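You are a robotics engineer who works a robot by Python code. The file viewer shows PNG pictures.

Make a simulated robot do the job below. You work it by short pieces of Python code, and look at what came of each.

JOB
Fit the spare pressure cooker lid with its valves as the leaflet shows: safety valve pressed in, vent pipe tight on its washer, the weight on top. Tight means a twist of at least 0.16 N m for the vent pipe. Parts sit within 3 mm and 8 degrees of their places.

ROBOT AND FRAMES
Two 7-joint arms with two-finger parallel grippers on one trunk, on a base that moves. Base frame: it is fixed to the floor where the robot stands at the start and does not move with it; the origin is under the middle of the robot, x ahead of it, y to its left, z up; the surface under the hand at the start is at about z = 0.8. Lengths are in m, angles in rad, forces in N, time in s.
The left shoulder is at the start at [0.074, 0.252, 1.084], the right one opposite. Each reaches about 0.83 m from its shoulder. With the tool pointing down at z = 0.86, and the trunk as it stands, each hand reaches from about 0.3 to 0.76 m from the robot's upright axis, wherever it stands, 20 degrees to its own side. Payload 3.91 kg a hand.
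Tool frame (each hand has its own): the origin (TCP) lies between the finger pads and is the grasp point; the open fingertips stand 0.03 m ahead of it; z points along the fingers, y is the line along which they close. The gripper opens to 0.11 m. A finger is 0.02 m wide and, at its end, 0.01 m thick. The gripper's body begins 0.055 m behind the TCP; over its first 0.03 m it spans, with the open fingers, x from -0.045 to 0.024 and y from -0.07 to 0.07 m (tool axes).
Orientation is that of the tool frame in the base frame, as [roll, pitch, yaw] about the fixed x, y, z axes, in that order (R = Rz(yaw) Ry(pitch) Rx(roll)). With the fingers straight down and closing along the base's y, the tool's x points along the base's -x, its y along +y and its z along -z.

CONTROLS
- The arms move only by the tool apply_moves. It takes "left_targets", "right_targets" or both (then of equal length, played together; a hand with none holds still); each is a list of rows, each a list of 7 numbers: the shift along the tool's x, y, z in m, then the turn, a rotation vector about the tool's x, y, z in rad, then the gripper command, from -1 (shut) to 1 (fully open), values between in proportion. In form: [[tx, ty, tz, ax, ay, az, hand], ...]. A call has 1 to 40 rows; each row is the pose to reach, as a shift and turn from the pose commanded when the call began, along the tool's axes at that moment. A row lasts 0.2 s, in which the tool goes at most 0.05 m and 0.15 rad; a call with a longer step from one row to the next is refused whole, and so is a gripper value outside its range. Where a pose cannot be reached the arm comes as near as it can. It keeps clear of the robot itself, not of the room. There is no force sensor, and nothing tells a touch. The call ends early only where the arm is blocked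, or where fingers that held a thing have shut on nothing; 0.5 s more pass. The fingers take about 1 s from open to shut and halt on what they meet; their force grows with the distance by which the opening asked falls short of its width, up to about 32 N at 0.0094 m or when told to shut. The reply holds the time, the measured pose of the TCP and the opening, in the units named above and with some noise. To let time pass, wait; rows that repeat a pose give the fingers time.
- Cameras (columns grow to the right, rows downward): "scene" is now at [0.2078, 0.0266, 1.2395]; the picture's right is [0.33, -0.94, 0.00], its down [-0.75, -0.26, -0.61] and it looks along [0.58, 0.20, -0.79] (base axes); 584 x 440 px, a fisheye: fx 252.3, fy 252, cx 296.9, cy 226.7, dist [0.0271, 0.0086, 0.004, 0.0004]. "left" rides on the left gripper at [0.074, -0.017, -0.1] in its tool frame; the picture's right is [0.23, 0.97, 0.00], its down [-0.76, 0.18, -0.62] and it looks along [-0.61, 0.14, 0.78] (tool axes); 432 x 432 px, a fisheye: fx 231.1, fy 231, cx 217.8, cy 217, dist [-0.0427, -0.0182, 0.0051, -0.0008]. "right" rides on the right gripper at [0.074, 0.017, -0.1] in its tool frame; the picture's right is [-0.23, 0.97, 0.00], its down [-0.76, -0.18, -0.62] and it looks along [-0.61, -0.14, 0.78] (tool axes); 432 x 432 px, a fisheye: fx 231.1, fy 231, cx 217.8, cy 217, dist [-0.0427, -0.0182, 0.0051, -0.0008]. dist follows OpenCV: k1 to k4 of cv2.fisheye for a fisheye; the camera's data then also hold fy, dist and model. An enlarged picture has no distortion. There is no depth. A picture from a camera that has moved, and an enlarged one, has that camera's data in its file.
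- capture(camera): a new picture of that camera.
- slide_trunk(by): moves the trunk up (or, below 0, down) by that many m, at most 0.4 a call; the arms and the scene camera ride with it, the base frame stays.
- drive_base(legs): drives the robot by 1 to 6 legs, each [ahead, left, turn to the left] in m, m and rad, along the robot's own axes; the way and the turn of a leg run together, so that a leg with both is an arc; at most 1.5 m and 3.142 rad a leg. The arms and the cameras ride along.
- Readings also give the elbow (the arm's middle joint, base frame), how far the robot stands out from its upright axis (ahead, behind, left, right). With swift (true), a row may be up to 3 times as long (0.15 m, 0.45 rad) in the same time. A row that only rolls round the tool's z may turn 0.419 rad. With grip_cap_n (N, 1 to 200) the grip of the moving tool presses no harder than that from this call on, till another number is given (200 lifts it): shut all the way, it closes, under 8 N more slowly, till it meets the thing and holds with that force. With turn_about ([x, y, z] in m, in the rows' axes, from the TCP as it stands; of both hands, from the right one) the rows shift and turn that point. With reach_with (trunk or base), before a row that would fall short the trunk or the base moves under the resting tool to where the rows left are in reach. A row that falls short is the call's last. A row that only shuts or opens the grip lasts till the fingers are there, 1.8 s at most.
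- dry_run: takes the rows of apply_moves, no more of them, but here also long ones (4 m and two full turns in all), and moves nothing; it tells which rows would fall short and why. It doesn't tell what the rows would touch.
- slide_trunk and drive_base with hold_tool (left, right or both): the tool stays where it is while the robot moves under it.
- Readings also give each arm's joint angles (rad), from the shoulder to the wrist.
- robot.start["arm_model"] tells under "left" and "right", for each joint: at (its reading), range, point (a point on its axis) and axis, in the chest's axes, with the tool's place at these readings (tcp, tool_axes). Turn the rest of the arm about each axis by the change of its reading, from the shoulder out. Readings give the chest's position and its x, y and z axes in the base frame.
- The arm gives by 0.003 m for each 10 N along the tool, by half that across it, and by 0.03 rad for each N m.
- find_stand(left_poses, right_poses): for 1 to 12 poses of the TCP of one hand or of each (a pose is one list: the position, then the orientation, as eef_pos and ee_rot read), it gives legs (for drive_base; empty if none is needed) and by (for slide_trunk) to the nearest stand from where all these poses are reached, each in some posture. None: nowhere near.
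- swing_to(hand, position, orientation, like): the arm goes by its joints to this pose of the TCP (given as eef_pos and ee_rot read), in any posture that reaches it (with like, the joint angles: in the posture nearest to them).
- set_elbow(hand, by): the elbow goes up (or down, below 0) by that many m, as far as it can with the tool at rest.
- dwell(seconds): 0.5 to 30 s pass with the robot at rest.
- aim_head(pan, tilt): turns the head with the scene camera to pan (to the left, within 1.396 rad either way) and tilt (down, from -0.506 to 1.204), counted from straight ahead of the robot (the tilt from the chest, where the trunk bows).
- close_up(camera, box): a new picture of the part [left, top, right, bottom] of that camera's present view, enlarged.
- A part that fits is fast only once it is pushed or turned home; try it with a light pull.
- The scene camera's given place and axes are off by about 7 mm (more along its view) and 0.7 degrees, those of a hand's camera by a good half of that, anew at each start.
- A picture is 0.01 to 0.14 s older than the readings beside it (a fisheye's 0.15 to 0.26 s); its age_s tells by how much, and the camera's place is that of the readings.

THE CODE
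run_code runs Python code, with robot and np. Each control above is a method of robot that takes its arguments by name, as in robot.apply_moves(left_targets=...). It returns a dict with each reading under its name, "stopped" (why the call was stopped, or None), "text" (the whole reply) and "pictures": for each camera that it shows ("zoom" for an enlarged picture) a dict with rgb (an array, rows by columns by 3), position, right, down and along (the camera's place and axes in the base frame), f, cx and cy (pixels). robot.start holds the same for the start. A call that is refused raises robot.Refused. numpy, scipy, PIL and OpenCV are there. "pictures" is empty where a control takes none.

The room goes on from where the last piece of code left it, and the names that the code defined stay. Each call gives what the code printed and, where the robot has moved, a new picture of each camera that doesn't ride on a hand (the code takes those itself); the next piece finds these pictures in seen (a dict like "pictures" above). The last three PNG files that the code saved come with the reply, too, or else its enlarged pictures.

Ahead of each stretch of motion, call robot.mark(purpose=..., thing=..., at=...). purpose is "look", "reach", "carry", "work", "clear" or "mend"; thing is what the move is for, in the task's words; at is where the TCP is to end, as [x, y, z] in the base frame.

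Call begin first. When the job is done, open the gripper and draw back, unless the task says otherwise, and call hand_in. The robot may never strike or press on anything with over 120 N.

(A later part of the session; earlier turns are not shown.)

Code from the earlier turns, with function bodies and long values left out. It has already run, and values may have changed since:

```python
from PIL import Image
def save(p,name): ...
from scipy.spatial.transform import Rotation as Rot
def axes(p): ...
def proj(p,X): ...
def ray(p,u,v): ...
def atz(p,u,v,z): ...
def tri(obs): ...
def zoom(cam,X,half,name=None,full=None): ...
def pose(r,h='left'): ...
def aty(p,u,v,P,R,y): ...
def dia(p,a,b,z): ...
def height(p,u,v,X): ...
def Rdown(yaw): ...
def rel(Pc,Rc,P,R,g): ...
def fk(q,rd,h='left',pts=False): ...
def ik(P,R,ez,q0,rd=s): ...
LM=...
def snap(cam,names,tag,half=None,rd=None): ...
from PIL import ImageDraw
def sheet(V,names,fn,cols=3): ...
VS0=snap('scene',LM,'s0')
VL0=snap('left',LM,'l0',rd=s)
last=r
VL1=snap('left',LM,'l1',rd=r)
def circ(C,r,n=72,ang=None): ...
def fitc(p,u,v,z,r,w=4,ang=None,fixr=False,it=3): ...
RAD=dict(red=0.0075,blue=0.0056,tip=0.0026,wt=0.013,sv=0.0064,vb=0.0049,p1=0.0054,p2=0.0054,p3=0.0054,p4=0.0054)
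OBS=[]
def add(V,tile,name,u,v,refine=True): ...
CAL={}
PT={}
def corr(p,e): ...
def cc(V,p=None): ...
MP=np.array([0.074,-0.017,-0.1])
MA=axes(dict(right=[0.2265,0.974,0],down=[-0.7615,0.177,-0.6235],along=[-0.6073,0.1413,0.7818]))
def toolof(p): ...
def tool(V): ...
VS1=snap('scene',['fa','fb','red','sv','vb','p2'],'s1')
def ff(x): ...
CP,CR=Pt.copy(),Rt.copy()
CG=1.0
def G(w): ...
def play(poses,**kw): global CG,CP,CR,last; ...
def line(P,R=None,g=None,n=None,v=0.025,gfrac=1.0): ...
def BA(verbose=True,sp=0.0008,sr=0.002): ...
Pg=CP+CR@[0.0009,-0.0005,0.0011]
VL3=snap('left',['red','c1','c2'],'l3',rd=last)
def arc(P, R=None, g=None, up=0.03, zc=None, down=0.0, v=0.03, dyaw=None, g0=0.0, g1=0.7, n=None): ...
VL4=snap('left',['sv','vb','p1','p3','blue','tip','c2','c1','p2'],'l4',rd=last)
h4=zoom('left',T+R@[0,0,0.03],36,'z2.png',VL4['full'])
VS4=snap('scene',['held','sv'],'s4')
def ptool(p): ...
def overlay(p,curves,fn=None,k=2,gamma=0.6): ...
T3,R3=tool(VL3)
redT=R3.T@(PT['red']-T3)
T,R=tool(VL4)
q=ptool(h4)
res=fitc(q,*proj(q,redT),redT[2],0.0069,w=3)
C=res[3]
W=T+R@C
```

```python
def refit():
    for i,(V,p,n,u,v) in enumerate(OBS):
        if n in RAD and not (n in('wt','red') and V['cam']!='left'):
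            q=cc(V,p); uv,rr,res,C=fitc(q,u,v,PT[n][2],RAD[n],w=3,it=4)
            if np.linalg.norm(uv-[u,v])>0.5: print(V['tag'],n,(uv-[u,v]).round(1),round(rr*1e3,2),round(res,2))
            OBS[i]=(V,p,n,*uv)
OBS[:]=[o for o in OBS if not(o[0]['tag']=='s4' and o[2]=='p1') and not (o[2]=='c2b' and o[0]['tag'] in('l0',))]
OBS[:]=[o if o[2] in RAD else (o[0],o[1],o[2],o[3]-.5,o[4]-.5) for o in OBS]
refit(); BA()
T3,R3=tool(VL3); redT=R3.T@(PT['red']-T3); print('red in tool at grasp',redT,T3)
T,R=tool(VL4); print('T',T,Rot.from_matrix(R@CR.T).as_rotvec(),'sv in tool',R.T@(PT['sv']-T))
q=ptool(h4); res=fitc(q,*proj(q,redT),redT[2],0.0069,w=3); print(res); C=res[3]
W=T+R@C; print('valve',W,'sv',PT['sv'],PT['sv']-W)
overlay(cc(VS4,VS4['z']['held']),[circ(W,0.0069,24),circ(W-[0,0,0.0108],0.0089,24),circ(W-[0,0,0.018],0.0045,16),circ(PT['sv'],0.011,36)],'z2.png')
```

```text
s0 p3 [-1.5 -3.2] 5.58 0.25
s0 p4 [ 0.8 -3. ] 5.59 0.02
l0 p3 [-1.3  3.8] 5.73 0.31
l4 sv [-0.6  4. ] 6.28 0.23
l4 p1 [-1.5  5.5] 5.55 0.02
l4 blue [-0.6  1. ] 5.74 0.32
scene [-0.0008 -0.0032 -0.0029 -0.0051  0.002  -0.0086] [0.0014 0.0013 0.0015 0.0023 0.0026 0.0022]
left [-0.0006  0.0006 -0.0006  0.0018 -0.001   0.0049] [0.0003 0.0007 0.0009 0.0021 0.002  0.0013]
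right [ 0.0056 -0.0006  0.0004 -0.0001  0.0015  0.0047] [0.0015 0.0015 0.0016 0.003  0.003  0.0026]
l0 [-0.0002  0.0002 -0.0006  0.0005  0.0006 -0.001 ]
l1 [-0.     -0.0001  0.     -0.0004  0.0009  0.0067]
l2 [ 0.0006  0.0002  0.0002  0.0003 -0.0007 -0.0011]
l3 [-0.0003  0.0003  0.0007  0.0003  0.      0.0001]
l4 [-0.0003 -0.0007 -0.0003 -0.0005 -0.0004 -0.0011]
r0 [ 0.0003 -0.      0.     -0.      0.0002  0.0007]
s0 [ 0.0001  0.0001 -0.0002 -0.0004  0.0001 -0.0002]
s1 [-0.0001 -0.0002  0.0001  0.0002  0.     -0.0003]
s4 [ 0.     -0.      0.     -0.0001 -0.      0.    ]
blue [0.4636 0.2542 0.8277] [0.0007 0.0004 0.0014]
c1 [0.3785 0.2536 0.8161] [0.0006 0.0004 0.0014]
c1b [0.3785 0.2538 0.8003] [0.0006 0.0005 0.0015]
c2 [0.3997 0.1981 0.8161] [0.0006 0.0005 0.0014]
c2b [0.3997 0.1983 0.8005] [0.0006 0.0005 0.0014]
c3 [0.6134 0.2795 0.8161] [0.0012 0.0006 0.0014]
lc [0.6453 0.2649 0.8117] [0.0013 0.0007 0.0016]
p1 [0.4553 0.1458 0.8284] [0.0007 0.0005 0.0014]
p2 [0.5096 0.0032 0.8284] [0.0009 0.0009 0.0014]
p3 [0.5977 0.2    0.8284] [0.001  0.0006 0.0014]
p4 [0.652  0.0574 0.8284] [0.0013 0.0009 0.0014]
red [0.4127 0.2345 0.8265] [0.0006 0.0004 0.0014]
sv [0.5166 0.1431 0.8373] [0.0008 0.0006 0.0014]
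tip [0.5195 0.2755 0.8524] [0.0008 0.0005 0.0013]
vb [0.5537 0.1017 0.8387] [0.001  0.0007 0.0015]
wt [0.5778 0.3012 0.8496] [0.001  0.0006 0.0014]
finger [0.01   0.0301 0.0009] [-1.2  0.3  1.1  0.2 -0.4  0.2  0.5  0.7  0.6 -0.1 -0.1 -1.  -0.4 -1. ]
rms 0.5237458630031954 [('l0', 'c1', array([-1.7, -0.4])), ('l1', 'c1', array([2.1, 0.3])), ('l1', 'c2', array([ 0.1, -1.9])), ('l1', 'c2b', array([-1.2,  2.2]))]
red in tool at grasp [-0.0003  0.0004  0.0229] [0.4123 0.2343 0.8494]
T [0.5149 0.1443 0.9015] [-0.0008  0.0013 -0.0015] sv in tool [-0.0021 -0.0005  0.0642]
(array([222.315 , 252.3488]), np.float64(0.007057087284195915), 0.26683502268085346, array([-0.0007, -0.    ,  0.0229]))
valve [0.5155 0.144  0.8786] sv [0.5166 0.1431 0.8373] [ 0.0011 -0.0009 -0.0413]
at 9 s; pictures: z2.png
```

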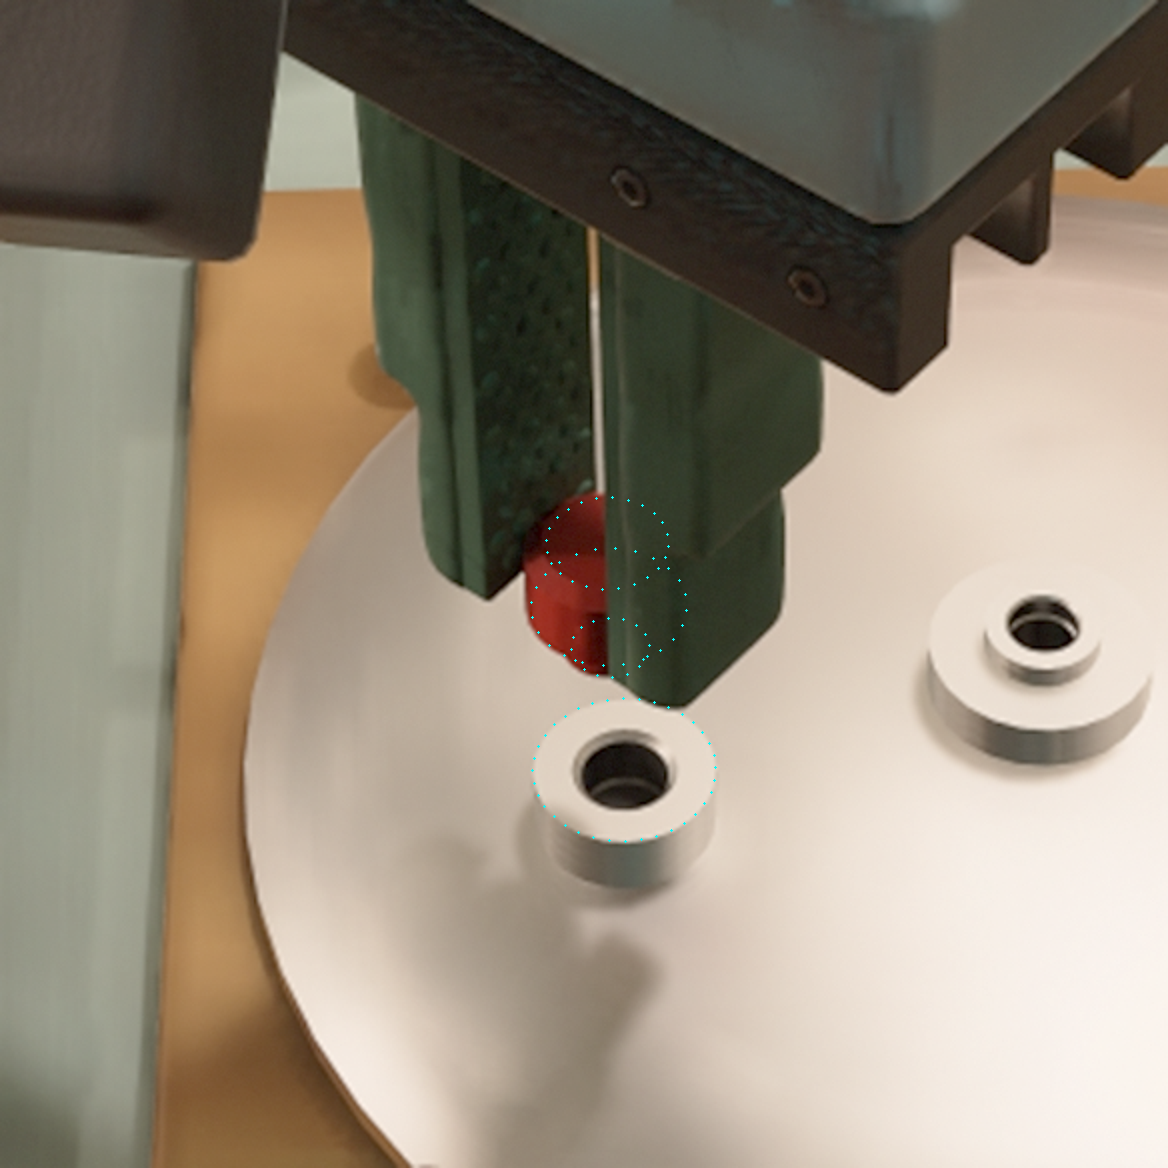

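```python
def auto(V,names,w=6,show=True):
    out=[]
    for n in names:
        if n not in V['z']: continue
        q=cc(V,V['z'][n]); u0=proj(q,PT[n])
        try:
            best=None
            for du in ((0,0),(4,0),(-4,0),(0,4),(0,-4),(0,8),(0,-8),(8,0),(-8,0)):
                uv,rr,res,C=fitc(q,*(u0+du),PT[n][2],RAD[n],w=4,it=4)
                sc=res+abs(rr-RAD[n])*3000
                if best is None or sc<best[0]: best=(sc,uv,rr,res)
            sc,uv,rr,res=best
        except Exception as e: print(n,'fail'); continue
        ok=sc<0.75
        if show: print(V['tag'],n,(uv-u0).round(1),round(rr*1e3,2),round(res,2),ok)
        if ok: OBS.append((V,V['z'][n],n,*uv))
RAD.update(sv=0.00625,p1=0.00555,p2=0.00555,p3=0.00555,p4=0.00555,blue=0.00574,tip=0.00248)
play(line([0.5165,0.1419,0.881],n=4))
nm=['sv','p1','p3','blue','tip','p2']
VL5=snap('left',nm,'l5',rd=last); auto(VL5,nm[1:]); BA(False)
T,R=tool(VL5); print('T',T,Rot.from_matrix(R@CR.T).as_rotvec(),'sv in tool',R.T@(PT['sv']-T))
h5=zoom('left',T+R@[0,0,0.035],36,None,VL5['full'])
q=ptool(h5); res=fitc(q,*proj(q,redT),redT[2],0.0069,w=3); print(res); C=res[3]
W=T+R@C; print('valve',W,'sv',PT['sv'],PT['sv']-W)
overlay(q,[circ(C,0.0069,36),circ(C+[0,0,0.0108],0.0089,36),circ(R.T@(PT['sv']-T),0.011,36)],'z1.png')
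VS5=snap('scene',['sv','vb','p2','p4'],'s5'); auto(VS5,['vb','p2','p4']); BA(False)
overlay(cc(VS5,VS5['z']['sv']),[circ(W,0.0069,24),circ(W-[0,0,0.0108],0.0089,24),circ(W-[0,0,0.018],0.0045,16),circ(PT['sv'],0.011,36)],'z2.png')
```

```text
t 10.6 stopped None cmd [0.5165 0.1419 0.881 ] err [0.     0.0008 0.0003] rot err [-0.0018 -0.0004 -0.0005] open 0.0164 q [1.96, 0.583, -1.412, 1.752, -1.679, 1.667, -2.339]
l5 p1 [-12.1  -1. ] 5.56 0.16 True
l5 p3 [1.8 6.6] 5.58 0.83 False
l5 blue [-10.   -1.3] 5.7 0.19 True
l5 tip [1.9 4. ] 2.39 0.32 True
l5 p2 [-8.8 -1.9] 5.55 0.0 True
rms 0.7892581181659714 [('l0', 'c1', array([-1.7, -0.5])), ('l1', 'c1', array([2. , 0.4])), ('l1', 'c2', array([ 0.2, -1.8])), ('l1', 'c2b', array([-1.3,  2.4])), ('l5', 'blue', array([7.1, 0.4])), ('l5', 'tip', array([-2.1, -1. ]))]
T [0.5161 0.144  0.8808] [-0.008   0.0039 -0.0006] sv in tool [-0.0009 -0.0008  0.0433]
(array([209.6708, 275.9337]), np.float64(0.007055651979832117), 0.2587682914385072, array([-0.0007,  0.    ,  0.0229]))
valve [0.5167 0.1436 0.8579] sv [0.5165 0.1426 0.8375] [-0.0002 -0.001  -0.0203]
s5 vb [0.1 0. ] 4.59 0.14 True
s5 p2 [ 0.2 -0. ] 5.57 0.0 True
s5 p4 [ 0.1 -0.1] 5.59 0.01 True
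rms 0.7750622264973688 [('l0', 'c1', array([-1.7, -0.5])), ('l1', 'c1', array([2. , 0.4])), ('l1', 'c2', array([ 0.2, -1.8])), ('l1', 'c2b', array([-1.3,  2.4])), ('l5', 'blue', array([7.1, 0.4])), ('l5', 'tip', array([-2.1, -1. ]))]
at 11 s; pictures: scene, z1.png, z2.png
```

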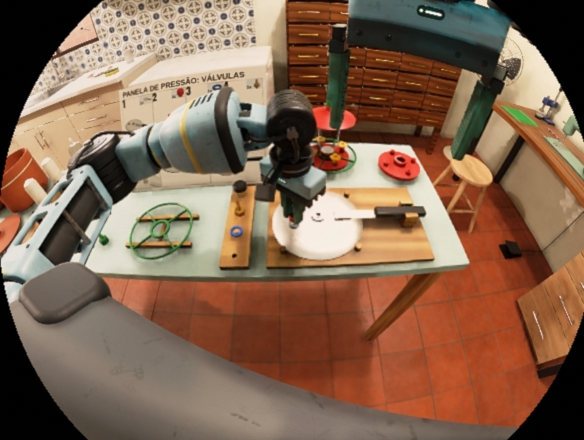

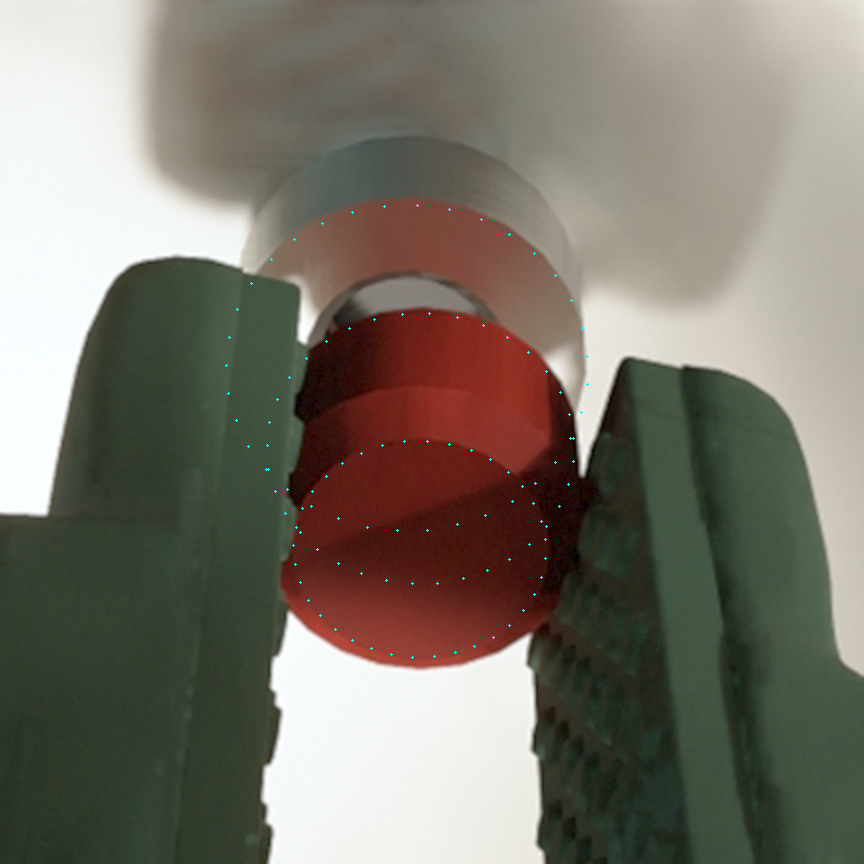

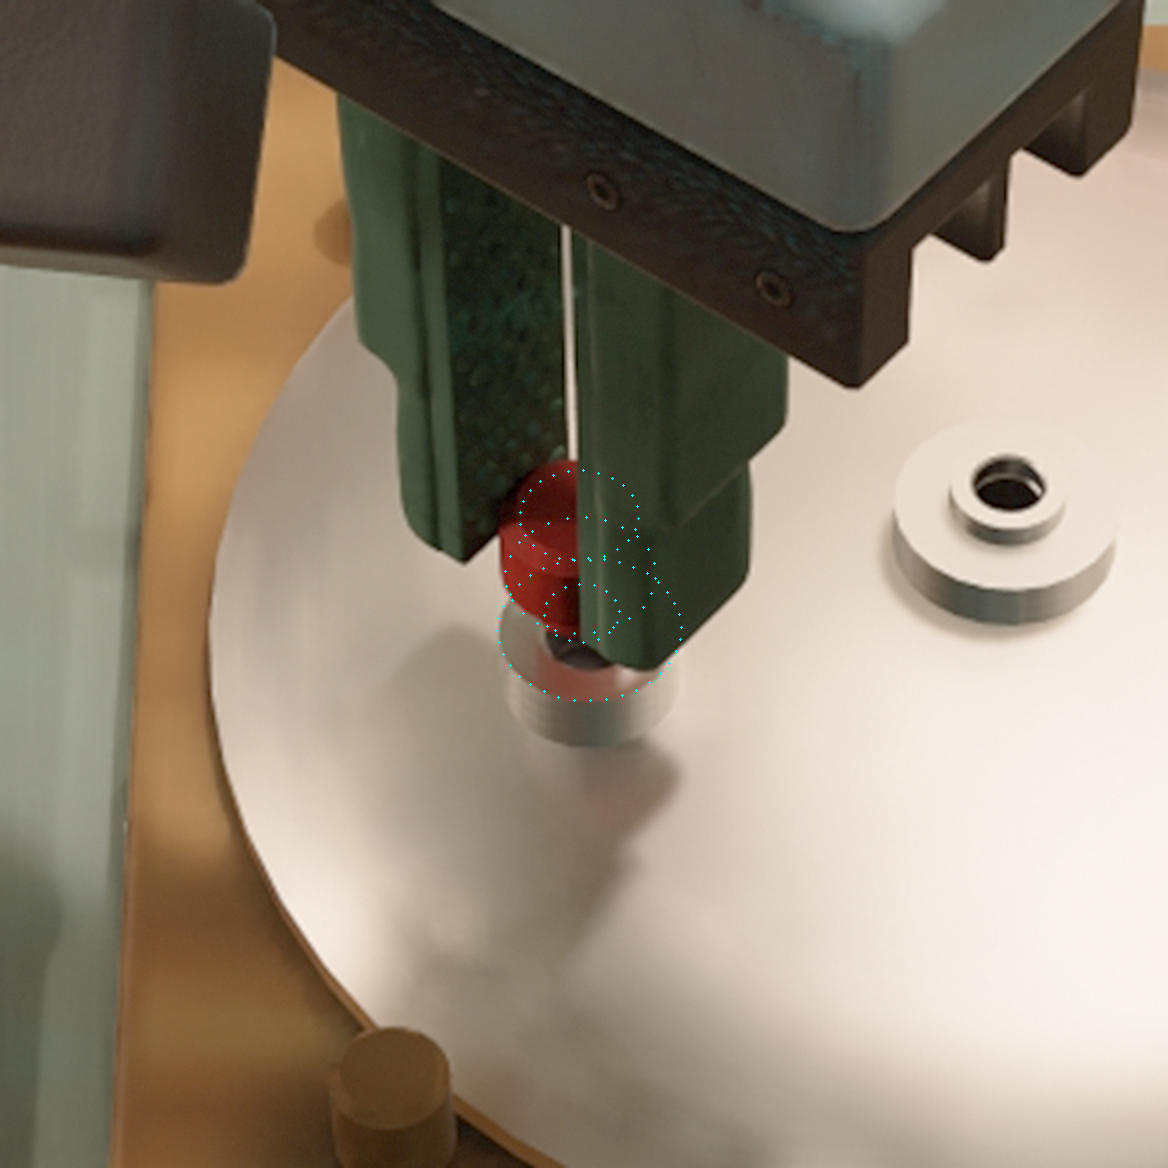

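```python
OBS[:]=[o for o in OBS if not(o[0]['tag']=='l5' and o[2]=='tip')]
BA(False)
q=cc(VL5,h5); uv,rr,res,Cb=fitc(q,*proj(q,PT['sv']),PT['sv'][2],0.011,w=5,ang=np.radians(np.linspace(95,230,60)),it=4); print(uv-proj(q,PT['sv']),rr,res)
q4=cc(VL4,h4); print(fitc(q4,*proj(q4,PT['sv']),PT['sv'][2],0.011,w=5,ang=np.radians(np.linspace(50,270,60)),it=4),PT['sv'])
OBS.append((VL5,h5,'sv',*uv)); BA(False)
T,R=tool(VL5); print('T',T,Rot.from_matrix(R@CR.T).as_rotvec(),'sv in tool',R.T@(PT['sv']-T))
T3,R3=tool(VL3); redT=R3.T@(PT['red']-T3)
q=ptool(h5); C=fitc(q,*proj(q,redT),redT[2],0.0069,w=3)[3]
W=T+R@C; print('valve',W,'sv',PT['sv'],PT['sv']-W)
overlay(cc(VS5,VS5['z']['sv']),[circ(W,0.0069,24),circ(W-[0,0,0.0108],0.0089,24),circ(W-[0,0,0.018],0.0045,16),circ(PT['sv'],0.011,36)],k=4).crop((850,800,1500,1550)).save('z2.png')
sheet(VL5,nm,'z1.png')
```

```text
rms 0.5077248709526615 [('l0', 'c1', array([-1.6, -0.4])), ('l1', 'c1', array([2.2, 0.3])), ('l1', 'c2', array([ 0.1, -1.9])), ('l1', 'c2b', array([-1.3,  2.2]))]
[-0.2454  0.3728] 0.010974762658839239 0.2310908461967916
(array([216.8535,  97.0732]), np.float64(0.010998347961636625), 0.22162995153375348, array([0.5167, 0.1426, 0.8369])) [0.5167 0.1427 0.8369]
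rms 0.5044371816530732 [('l0', 'c1', array([-1.6, -0.4])), ('l1', 'c1', array([2.2, 0.3])), ('l1', 'c2', array([ 0.1, -1.9])), ('l1', 'c2b', array([-1.3,  2.2]))]
T [0.516  0.1438 0.8819] [-0.0014  0.0013  0.0001] sv in tool [-0.0011 -0.0008  0.045 ]
valve [0.5167 0.1435 0.8587] sv [0.5167 0.1426 0.8369] [-0.     -0.0009 -0.0218]
at 11 s; pictures: z2.png, z1.png
```

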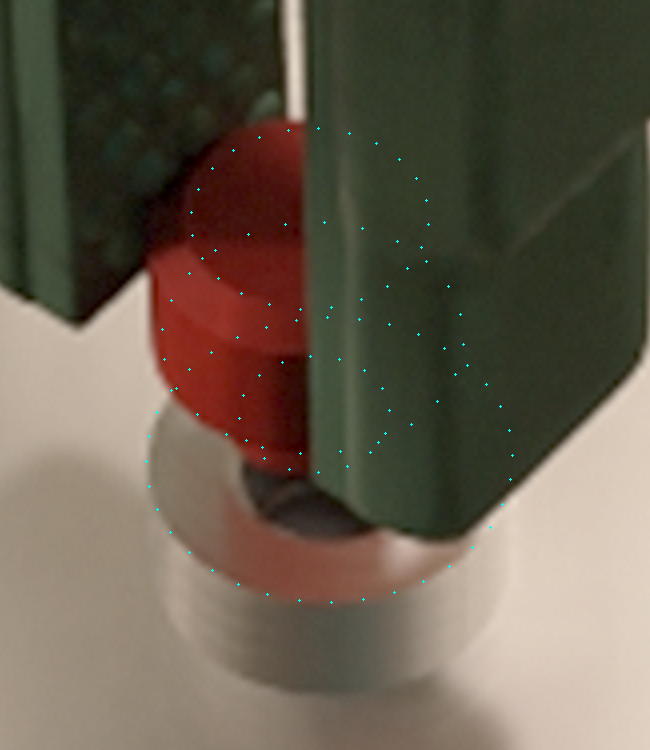

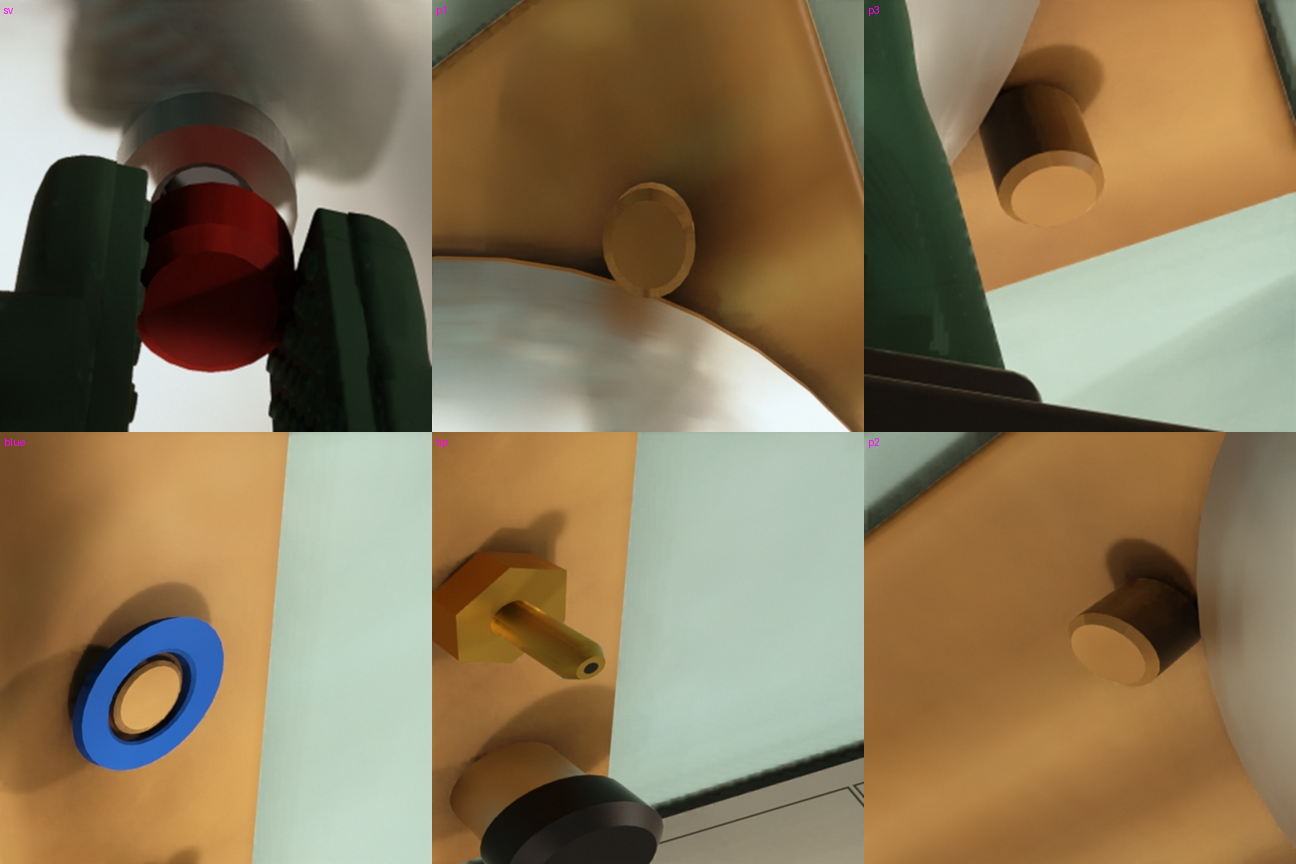

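```python
robot.mark(purpose='work',thing='safety valve',at=[0.5166,0.141,0.867])
play([(np.array([0.5166,0.1410,z]),CR,-1) for z in (0.8795,0.877,0.874,0.871,0.8685,0.8665)])
def check_valve(tag):
    global T,R,C,W
    nm=['sv','p1','p3','blue','p2']
    V=snap('left',nm,tag,rd=last); auto(V,nm[1:]); BA(False)
    T,R=tool(V); print('T',T,Rot.from_matrix(R@CR.T).as_rotvec(),'sv in tool',R.T@(PT['sv']-T))
    h=zoom('left',T+R@[0,0,0.03],36,None,V['full'])
    q=ptool(h); res=fitc(q,*proj(q,redT),redT[2],0.0069,w=3); print(res); C=res[3]
    W=T+R@C; print('valve',W,'sv',PT['sv'],PT['sv']-W)
    overlay(q,[circ(C,0.0069,36),circ(C+[0,0,0.0108],0.0089,36),circ(R.T@(PT['sv']-T),0.011,36)],'z1.png')
    z=zoom('scene',PT['sv'],22,'z2.png'); return V,h
VL6,h6=check_valve('l6')
```

```text
t 12.3 stopped None cmd [0.5166 0.141  0.8665] err [ 0.0001 -0.0002  0.0052] rot err [-0.0005 -0.003   0.0005] open 0.0164 q [1.957, 0.581, -1.438, 1.745, -1.689, 1.639, -2.339]
l6 p1 [0.5 7.3] 5.58 0.01 True
l6 p3 [0.4 3.6] 5.57 0.02 True
l6 blue [-1.6  4. ] 5.71 0.17 True
l6 p2 [3.7 6.6] 5.61 0.01 True
rms 0.49296631990972023 [('l0', 'c1', array([-1.6, -0.4])), ('l1', 'c1', array([2.2, 0.3])), ('l1', 'c2', array([ 0.1, -2. ])), ('l1', 'c2b', array([-1.3,  2.2]))]
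T [0.5161 0.142  0.8731] [-0.001  -0.0023 -0.0006] sv in tool [-0.0005  0.001   0.0363]
(array([221.7062, 257.7555]), np.float64(0.007065611931293513), 0.2694956343530019, array([-0.0008, -0.    ,  0.0232]))
valve [0.5169 0.1416 0.8499] sv [0.517  0.1427 0.8368] [ 0.0001  0.001  -0.0131]
at 12 s; pictures: scene, z1.png, z2.png
```

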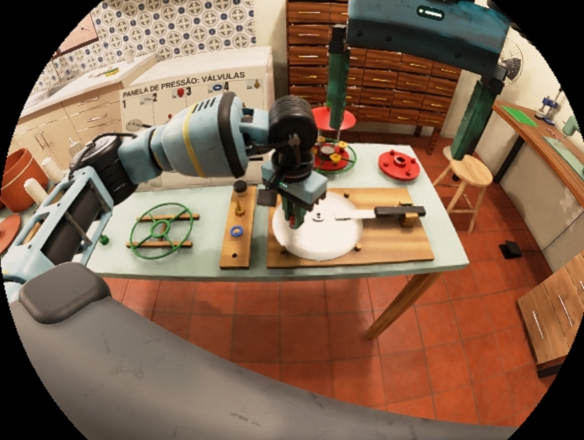

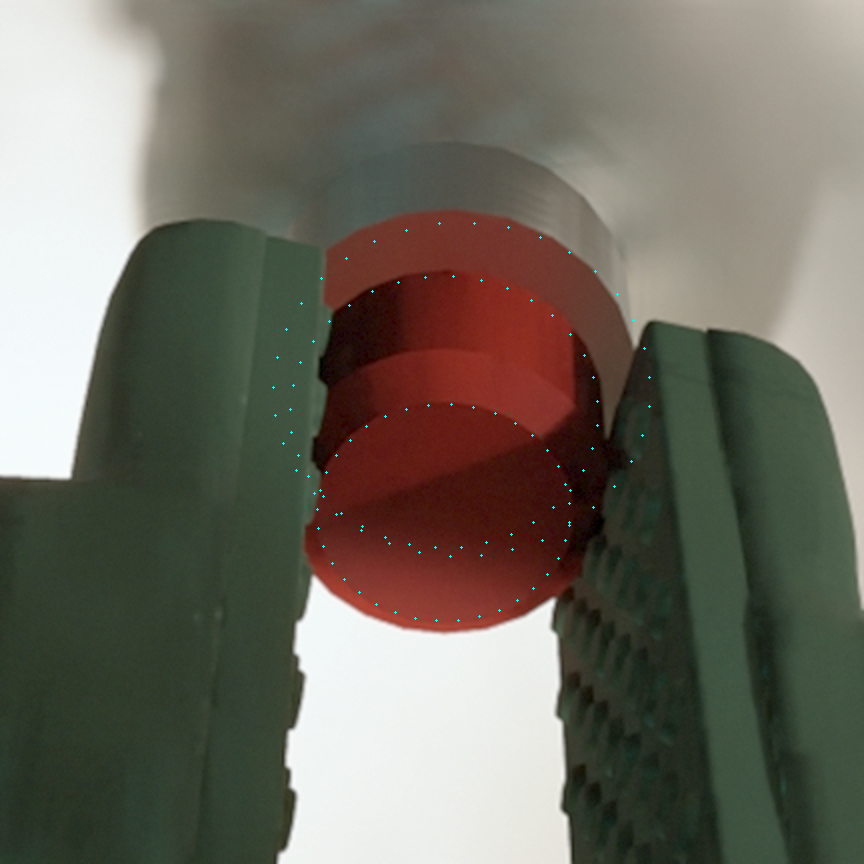

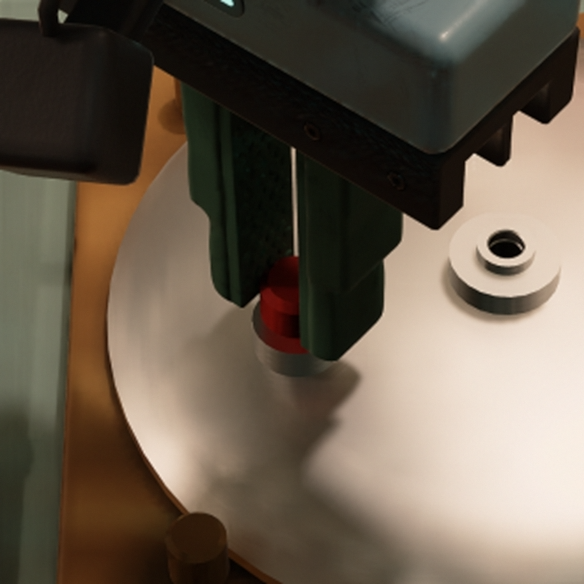

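```python
play([(np.array([0.5166,0.1413,z]),CR,-1) for z in (0.8645,0.8625,0.8605)])
VL7,h7=check_valve('l7')
def lidshift(tag):
    V=snap('scene',['vb','p1','p2','p4','p3'],tag); auto(V,['p1','p2','p4']); BA(False)
    q=cc(V,V['z']['vb']); r_=fitc(q,*proj(q,PT['vb']),PT['vb'][2],0.0046,w=6,it=5); print('vb now',r_,r_[3]-PT['vb']); return V
VS7=lidshift('s7')
for V,h in ((VL6,h6),(VL7,h7)):
    q=cc(V,h); print(fitc(q,*(proj(q,PT['sv'])+[-3,-5]),PT['sv'][2],0.011,w=5,ang=np.radians(np.linspace(100,215,60)),it=4,fixr=True))
```

```text
t 13.2 stopped None cmd [0.5166 0.1413 0.8605] err [0.     0.0002 0.0088] rot err [-0.0033 -0.0073 -0.0005] open 0.0164 q [1.953, 0.583, -1.44, 1.749, -1.696, 1.632, -2.337]
l7 p1 [-0.4 11.2] 5.61 0.17 True
l7 p3 [-2.4 11.7] 5.61 0.2 True
l7 blue [-2.   8.2] 5.73 0.18 True
l7 p2 [-1.   9.4] 5.66 0.0 True
rms 0.48193546279889027 [('l0', 'c1', array([-1.6, -0.4])), ('l1', 'c1', array([2.2, 0.3])), ('l1', 'c2', array([ 0.1, -2. ])), ('l1', 'c2b', array([-1.3,  2.2]))]
T [0.5162 0.142  0.8696] [-0.0021 -0.0054 -0.0002] sv in tool [-0.0006  0.0009  0.0327]
(array([215.7092, 264.4283]), np.float64(0.007060720175962643), 0.25524635090513403, array([-0.0008,  0.    ,  0.0232]))
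valve [0.5171 0.1417 0.8464] sv [0.5172 0.1426 0.8368] [ 0.0002  0.0009 -0.0096]
s7 p1 [ 1.  -0.6] 5.67 0.52 False
s7 p2 [0.7 0. ] 5.57 0.01 True
s7 p4 [0.7 0.3] 5.58 0.01 True
rms 0.4768379454233155 [('l0', 'c1', array([-1.6, -0.4])), ('l1', 'c1', array([2.2, 0.3])), ('l1', 'c2', array([ 0.1, -2. ])), ('l1', 'c2b', array([-1.3,  2.2]))]
vb now (array([295.4232, 316.023 ]), np.float64(0.004543965269972176), 0.2704124544834342, array([0.5537, 0.1006, 0.8382])) [-0.0008 -0.0005  0.    ]
(array([223.4227, 192.1995]), 0.011, 0.24236446769120923, array([0.5163, 0.1419, 0.8368]))
(array([216.5088, 214.311 ]), 0.011, 0.2487406719328042, array([0.5164, 0.1419, 0.8368]))
at 13 s; pictures: scene, z1.png, z2.png
```

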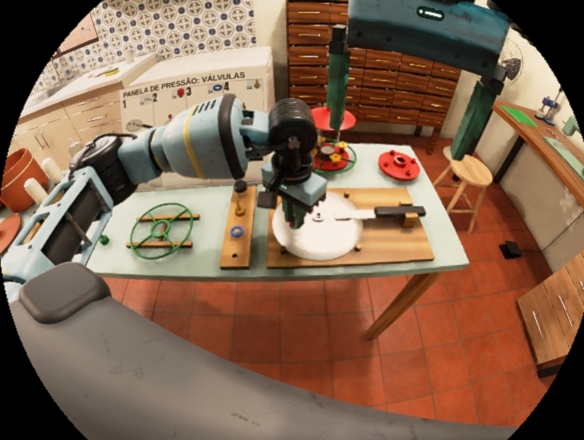

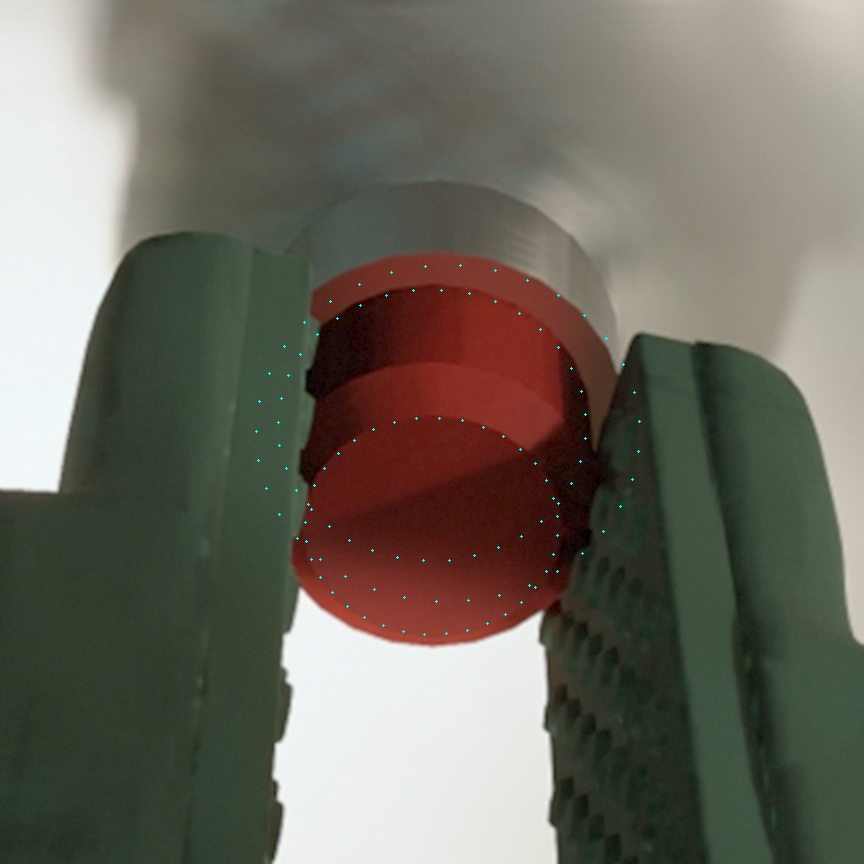

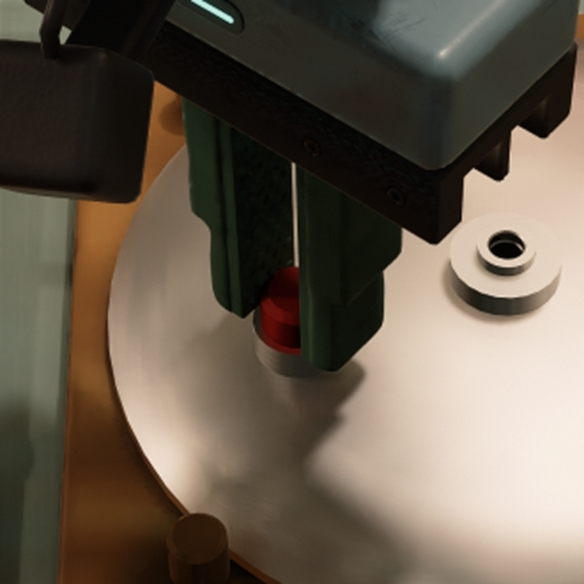

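```python
robot.mark(purpose='work',thing='safety valve',at=[0.5166,0.1415,0.872])
play([(np.array([0.5166,0.1415,z]),CR,-1) for z in (0.865,0.869,0.871,0.8722)])
VL8,h8=check_valve('l8')
VS8=lidshift('s8')
q=cc(VL8,h8); print(fitc(q,*(proj(q,PT['sv'])+[-3,0]),PT['sv'][2],0.011,w=8,ang=np.radians(np.linspace(100,215,60)),it=4,fixr=True))
for h in (h6,h7,h8):
    q=ptool(h); 
    for zz in (0.0342,):
        print(fitc(q,*proj(q,[-0.0008,0,0.0342 if h is not h6 else 0.0375]),zz,0.011,w=6,ang=np.radians(np.linspace(-55,55,60)),it=4,fixr=True))
```

```text
t 14.4 stopped None cmd [0.5166 0.1415 0.8722] err [ 0.0006  0.0001 -0.0014] rot err [-0.0006  0.0002 -0.0005] open 0.0164 q [1.957, 0.581, -1.438, 1.747, -1.686, 1.641, -2.339]
l8 p1 [3.  9.5] 5.61 0.0 True
l8 p3 [ 5.4 10.5] 5.6 0.21 True
l8 blue [2.4 5.7] 5.75 0.19 True
l8 p2 [4.2 9. ] 5.64 0.01 True
rms 0.46626646533710786 [('l0', 'c1', array([-1.6, -0.4])), ('l1', 'c1', array([2.3, 0.3])), ('l1', 'c2', array([ 0.1, -2. ])), ('l1', 'c2b', array([-1.3,  2.1]))]
T [0.5164 0.1426 0.8714] [-0.0005  0.0038 -0.0003] sv in tool [-0.001   0.0005  0.0345]
(array([221.9666, 264.5998]), np.float64(0.007061210962451322), 0.2570904828745856, array([-0.0008,  0.    ,  0.0232]))
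valve [0.5171 0.1423 0.8483] sv [0.5174 0.1427 0.8369] [ 0.0003  0.0004 -0.0113]
s8 p1 [-0.  -0.1] 5.66 0.53 False
s8 p2 [0.  0.3] 5.6 0.03 True
s8 p4 [0.1 0.3] 5.58 0.12 True
rms 0.4615773811453536 [('l0', 'c1', array([-1.6, -0.4])), ('l1', 'c1', array([2.3, 0.3])), ('l1', 'c2', array([ 0.1, -2. ])), ('l1', 'c2b', array([-1.3,  2.1]))]
vb now (array([292.609 , 321.5976]), np.float64(0.004622819790135601), 0.24674830486169255, array([0.5548, 0.1014, 0.8383])) [0.0002 0.0002 0.    ]
(array([222.6489, 213.2617]), 0.011, 0.245050228399818, array([0.5172, 0.1423, 0.8369]))
(array([222.9574, 193.7407]), 0.011, 0.24618197159970923, array([ 0.001 , -0.0003,  0.0342]))
(array([216.8228, 213.4465]), 0.011, 0.24863641452819923, array([-0.0007,  0.0001,  0.0342]))
(array([222.5242, 213.3368]), 0.011, 0.24794967478525531, array([-0.0007,  0.    ,  0.0342]))
at 14 s; pictures: scene, z1.png, z2.png
```

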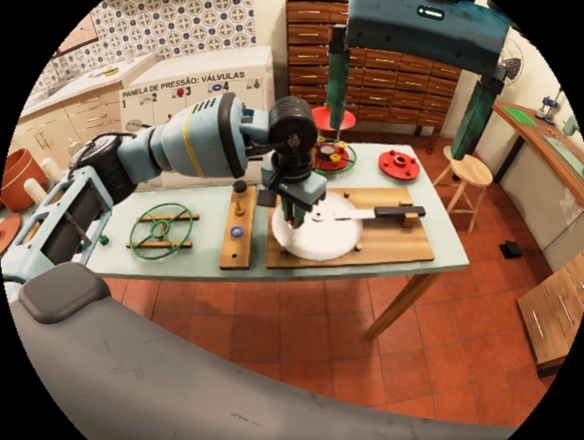

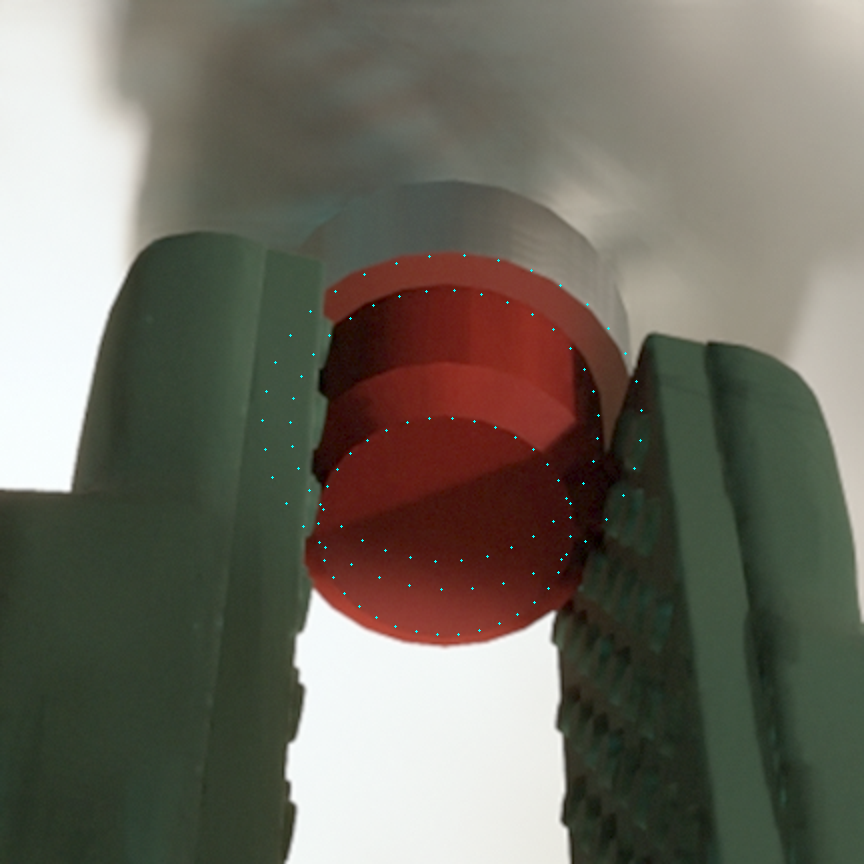

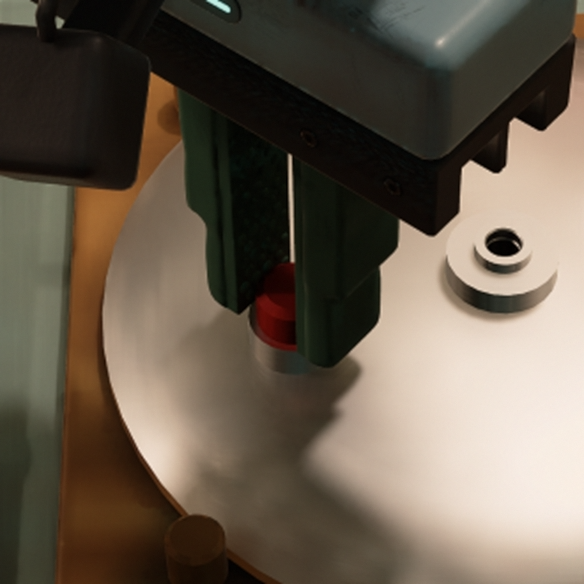

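```python
def multi(views,tile,C0,r,w=4,angs=None):
    obs=[]
    for i,V in enumerate(views):
        q=cc(V,V['z'][tile]); uv,rr,res,C=fitc(q,*proj(q,C0),C0[2],r,w=w,it=4,ang=None if angs is None else np.radians(np.linspace(*angs[i],70))); obs.append((q,*uv)); print(V['tag'],round(rr*1e3,2),round(res,2),C)
    return tri(obs)
Wt,e=multi([VL0,VL1,VL4,VL8,VS0],'blue',PT['blue']+[0,0,0.001],0.0135); print('washer top',Wt,e,PT['blue'],PT['c2'])
Wt,e=multi([VL0,VL1,VL4,VL8,VS0],'blue',Wt,0.0135,w=2.5); print('washer top',Wt,e)
ims=[]
for V in (VL1,VL8):
    ims.append(overlay(cc(V,V['z']['blue']),[circ(Wt,0.0135,36),circ(Wt-[0,0,0.004],0.0135,36),circ(Wt,0.0083,24),circ(Wt-[0,0,0.001],0.0073,24),circ(np.r_[Wt[:2],PT['c2'][2]],0.011,24)],k=3).crop((200,300,1100,1200)))
B=PT['vb']
ims.append(overlay(cc(VL4,VL4['z']['vb']),[circ(B,0.007,24),circ(B,0.0046,24),circ(B-[0,0,0.003],0.007,24),circ(B-[0,0,0.003],0.014,36)],k=3).crop((200,100,1100,1000)))
ims.append(overlay(cc(VS1,VS1['z']['vb']),[circ(B,0.007,24),circ(B,0.0046,24),circ(B-[0,0,0.003],0.007,24),circ(B-[0,0,0.003],0.014,36)],k=5).crop((1000,1050,1900,1950)))
im=Image.new('RGB',(1800,1800))
for i,a in enumerate(ims): im.paste(a,((i%2)*900,(i//2)*900))
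im.save('z1.png')
```

```text
l0 13.44 0.01 [0.4637 0.2542 0.8282]
l1 13.44 0.01 [0.4636 0.254  0.8282]
l4 13.4 0.02 [0.4639 0.2534 0.8282]
l8 13.4 0.01 [0.464  0.2534 0.8282]
s0 13.47 0.02 [0.4634 0.2536 0.8282]
washer top [0.4641 0.254  0.8273] [0.0001, 0.0001, 0.0001, 0.0001, 0.0002] [0.4642 0.254  0.8272] [0.4002 0.1977 0.8156]
l0 13.47 0.0 [0.4641 0.254  0.8273]
l1 13.49 0.01 [0.4642 0.254  0.8273]
l4 13.47 0.02 [0.4641 0.2539 0.8273]
l8 13.48 0.02 [0.4641 0.2541 0.8273]
s0 13.5 0.01 [0.4639 0.2541 0.8273]
washer top [0.4641 0.254  0.8273] [0.0001, 0.0001, 0.0001, 0.0001, 0.0002]
at 14 s; pictures: z1.png
```

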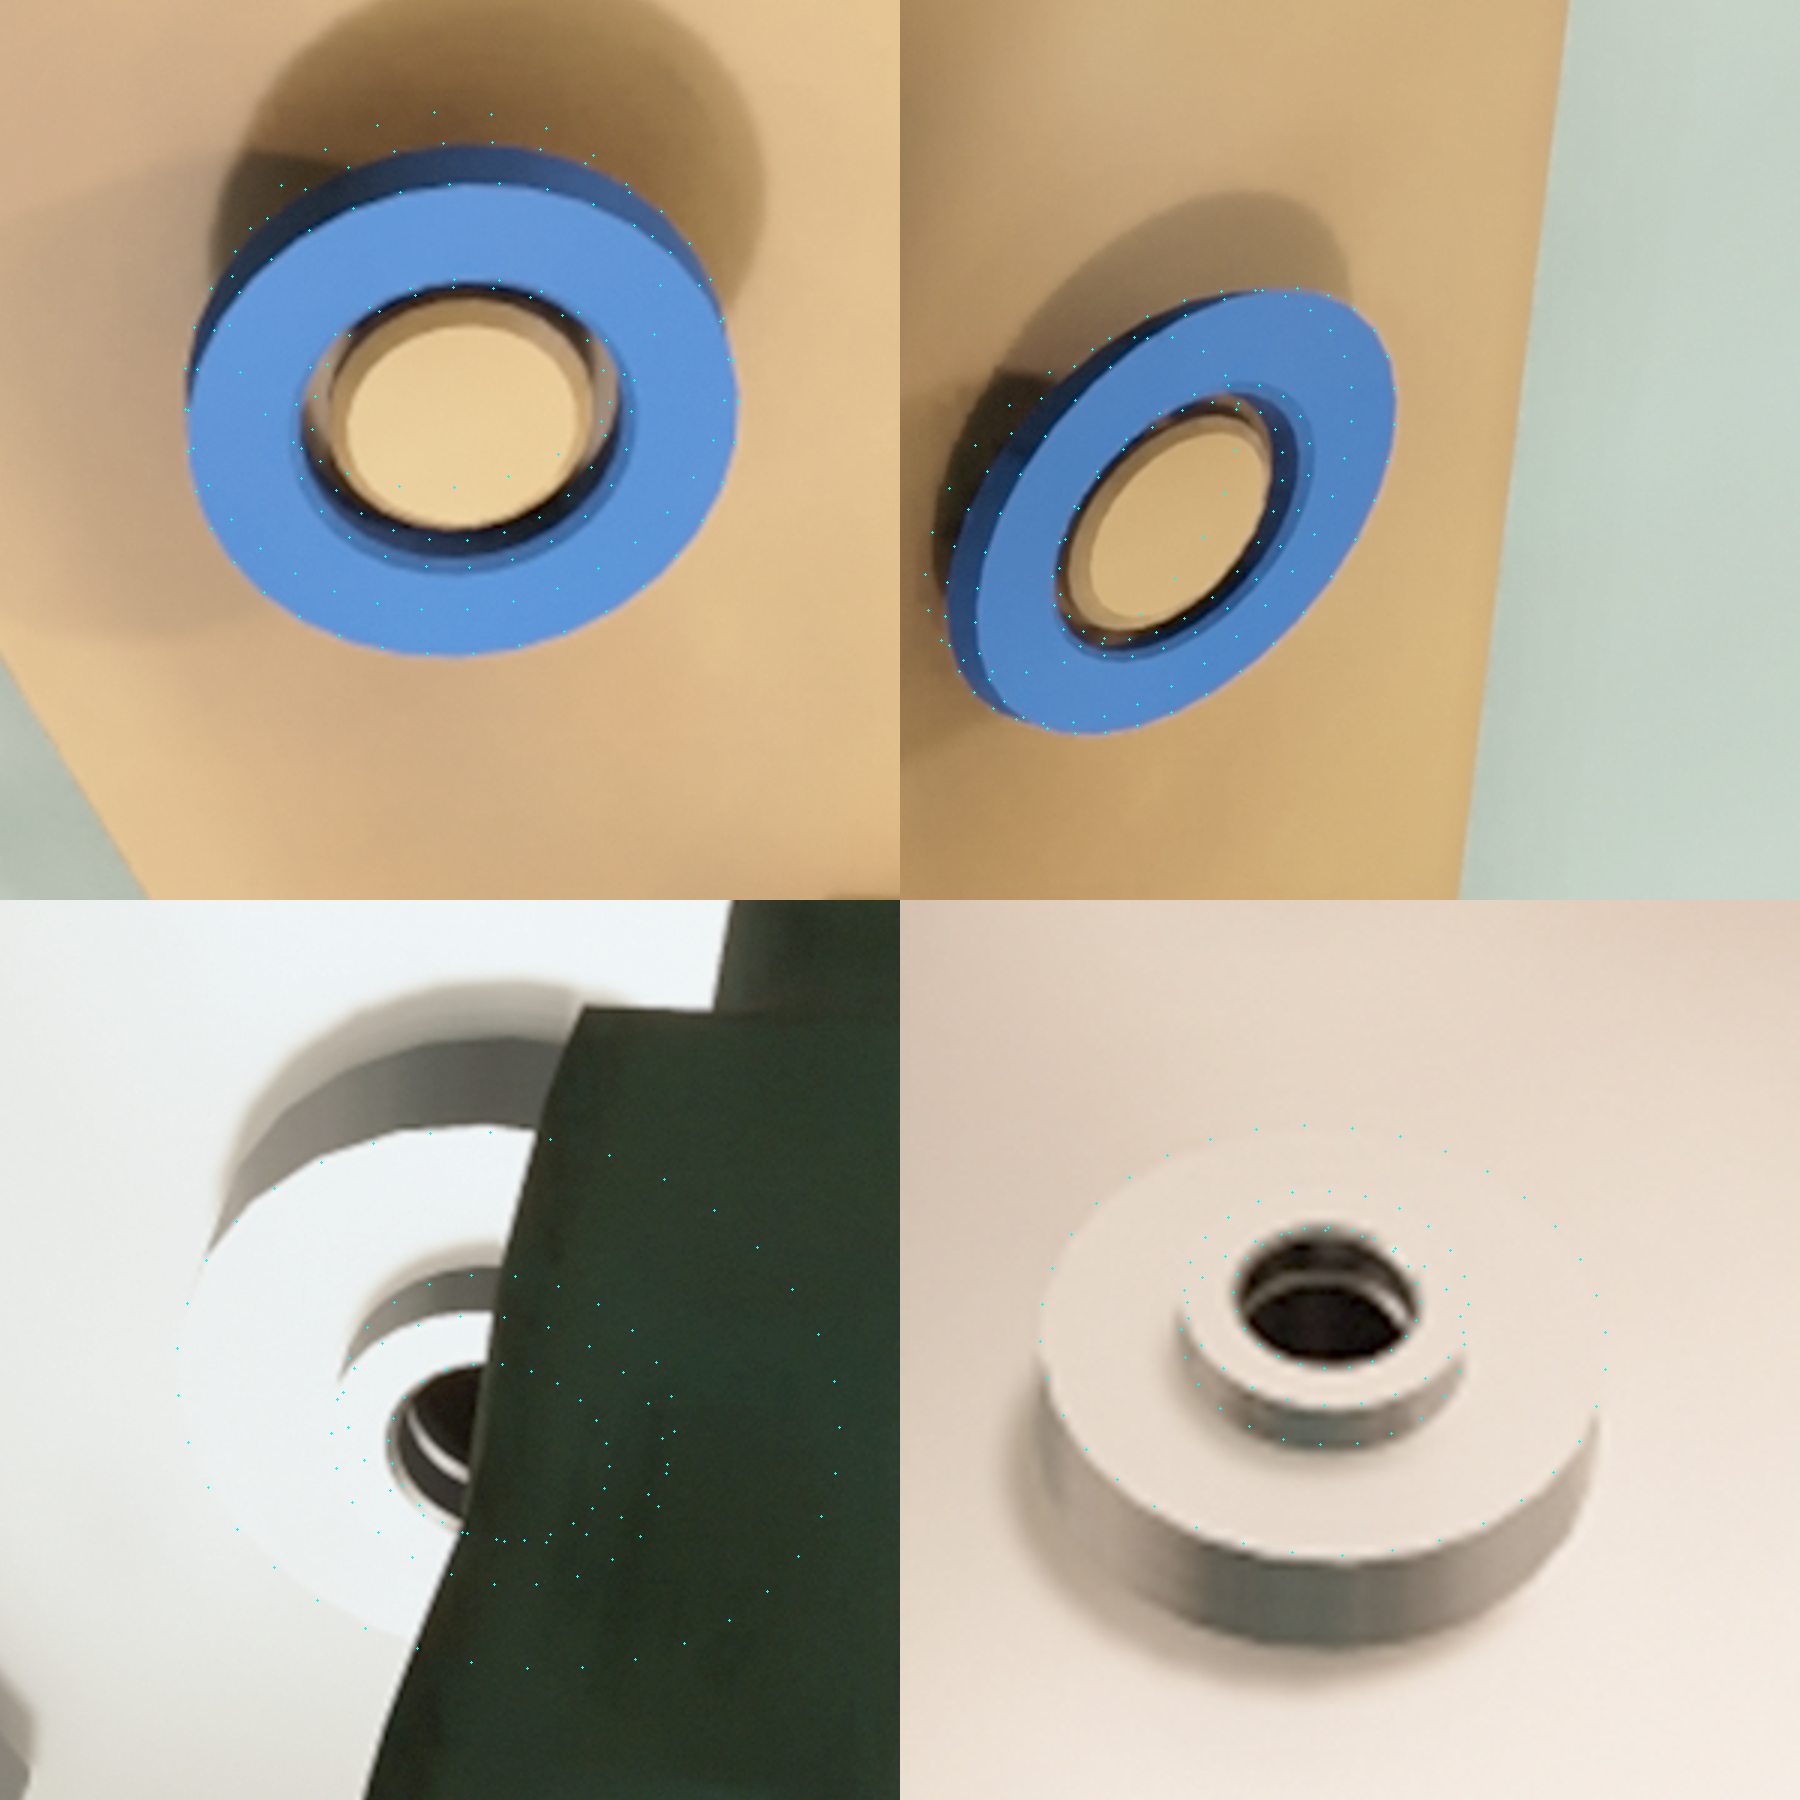

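```python
robot.mark(purpose='clear',thing='safety valve',at=[0.5166,0.1415,0.8715])
play([(np.array([0.5166,0.1415,0.8715]),CR,G(0.028))])
robot.mark(purpose='reach',thing='washer',at=[0.4641,0.2530,0.853])
play(arc([0.4641,0.2530,0.8545],g=G(0.044),up=0.014,down=0.02,zc=0.90))
nm=['blue','c1','c2','p1','tip']
VL9=snap('left',nm,'l9',rd=last); sheet(VL9,nm,'z1.png',3); auto(VL9,['blue','p1'])
VS9=lidshift('s9'); zoom('scene',PT['sv'],22,'z2.png');
```

```text
t 14.9 stopped None cmd [0.5166 0.1415 0.8715] err [ 0.0002 -0.0011  0.0001] rot err [-0.0006  0.0002 -0.0005] open 0.0283 q [1.958, 0.581, -1.436, 1.745, -1.686, 1.642, -2.339]
t 17.1 stopped None cmd [0.4641 0.253  0.8545] err [-0.0009  0.0008  0.0004] rot err [-0.0044 -0.0016  0.0025] open 0.0441 q [1.876, 0.953, -1.407, 2.019, -1.703, 1.6, -2.438]
l9 blue [-3.2  6.7] 5.75 0.45 True
l9 p1 [1.2 5.5] 5.59 0.0 True
s9 p1 [-0.8  0.8] 5.59 0.24 True
s9 p2 [-0.4  0.4] 5.59 0.01 True
s9 p4 [-0.5  0.3] 5.58 0.01 True
rms 0.4509632664927616 [('l0', 'c1', array([-1.6, -0.4])), ('l1', 'c1', array([2.3, 0.3])), ('l1', 'c2', array([ 0.1, -2. ])), ('l1', 'c2b', array([-1.3,  2.1]))]
vb now (array([291.773 , 325.4484]), np.float64(0.004614440842955916), 0.007739115643228994, array([0.5537, 0.1011, 0.8383])) [-0.001 -0.     0.   ]
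at 17 s; pictures: scene, z1.png, z2.png
```

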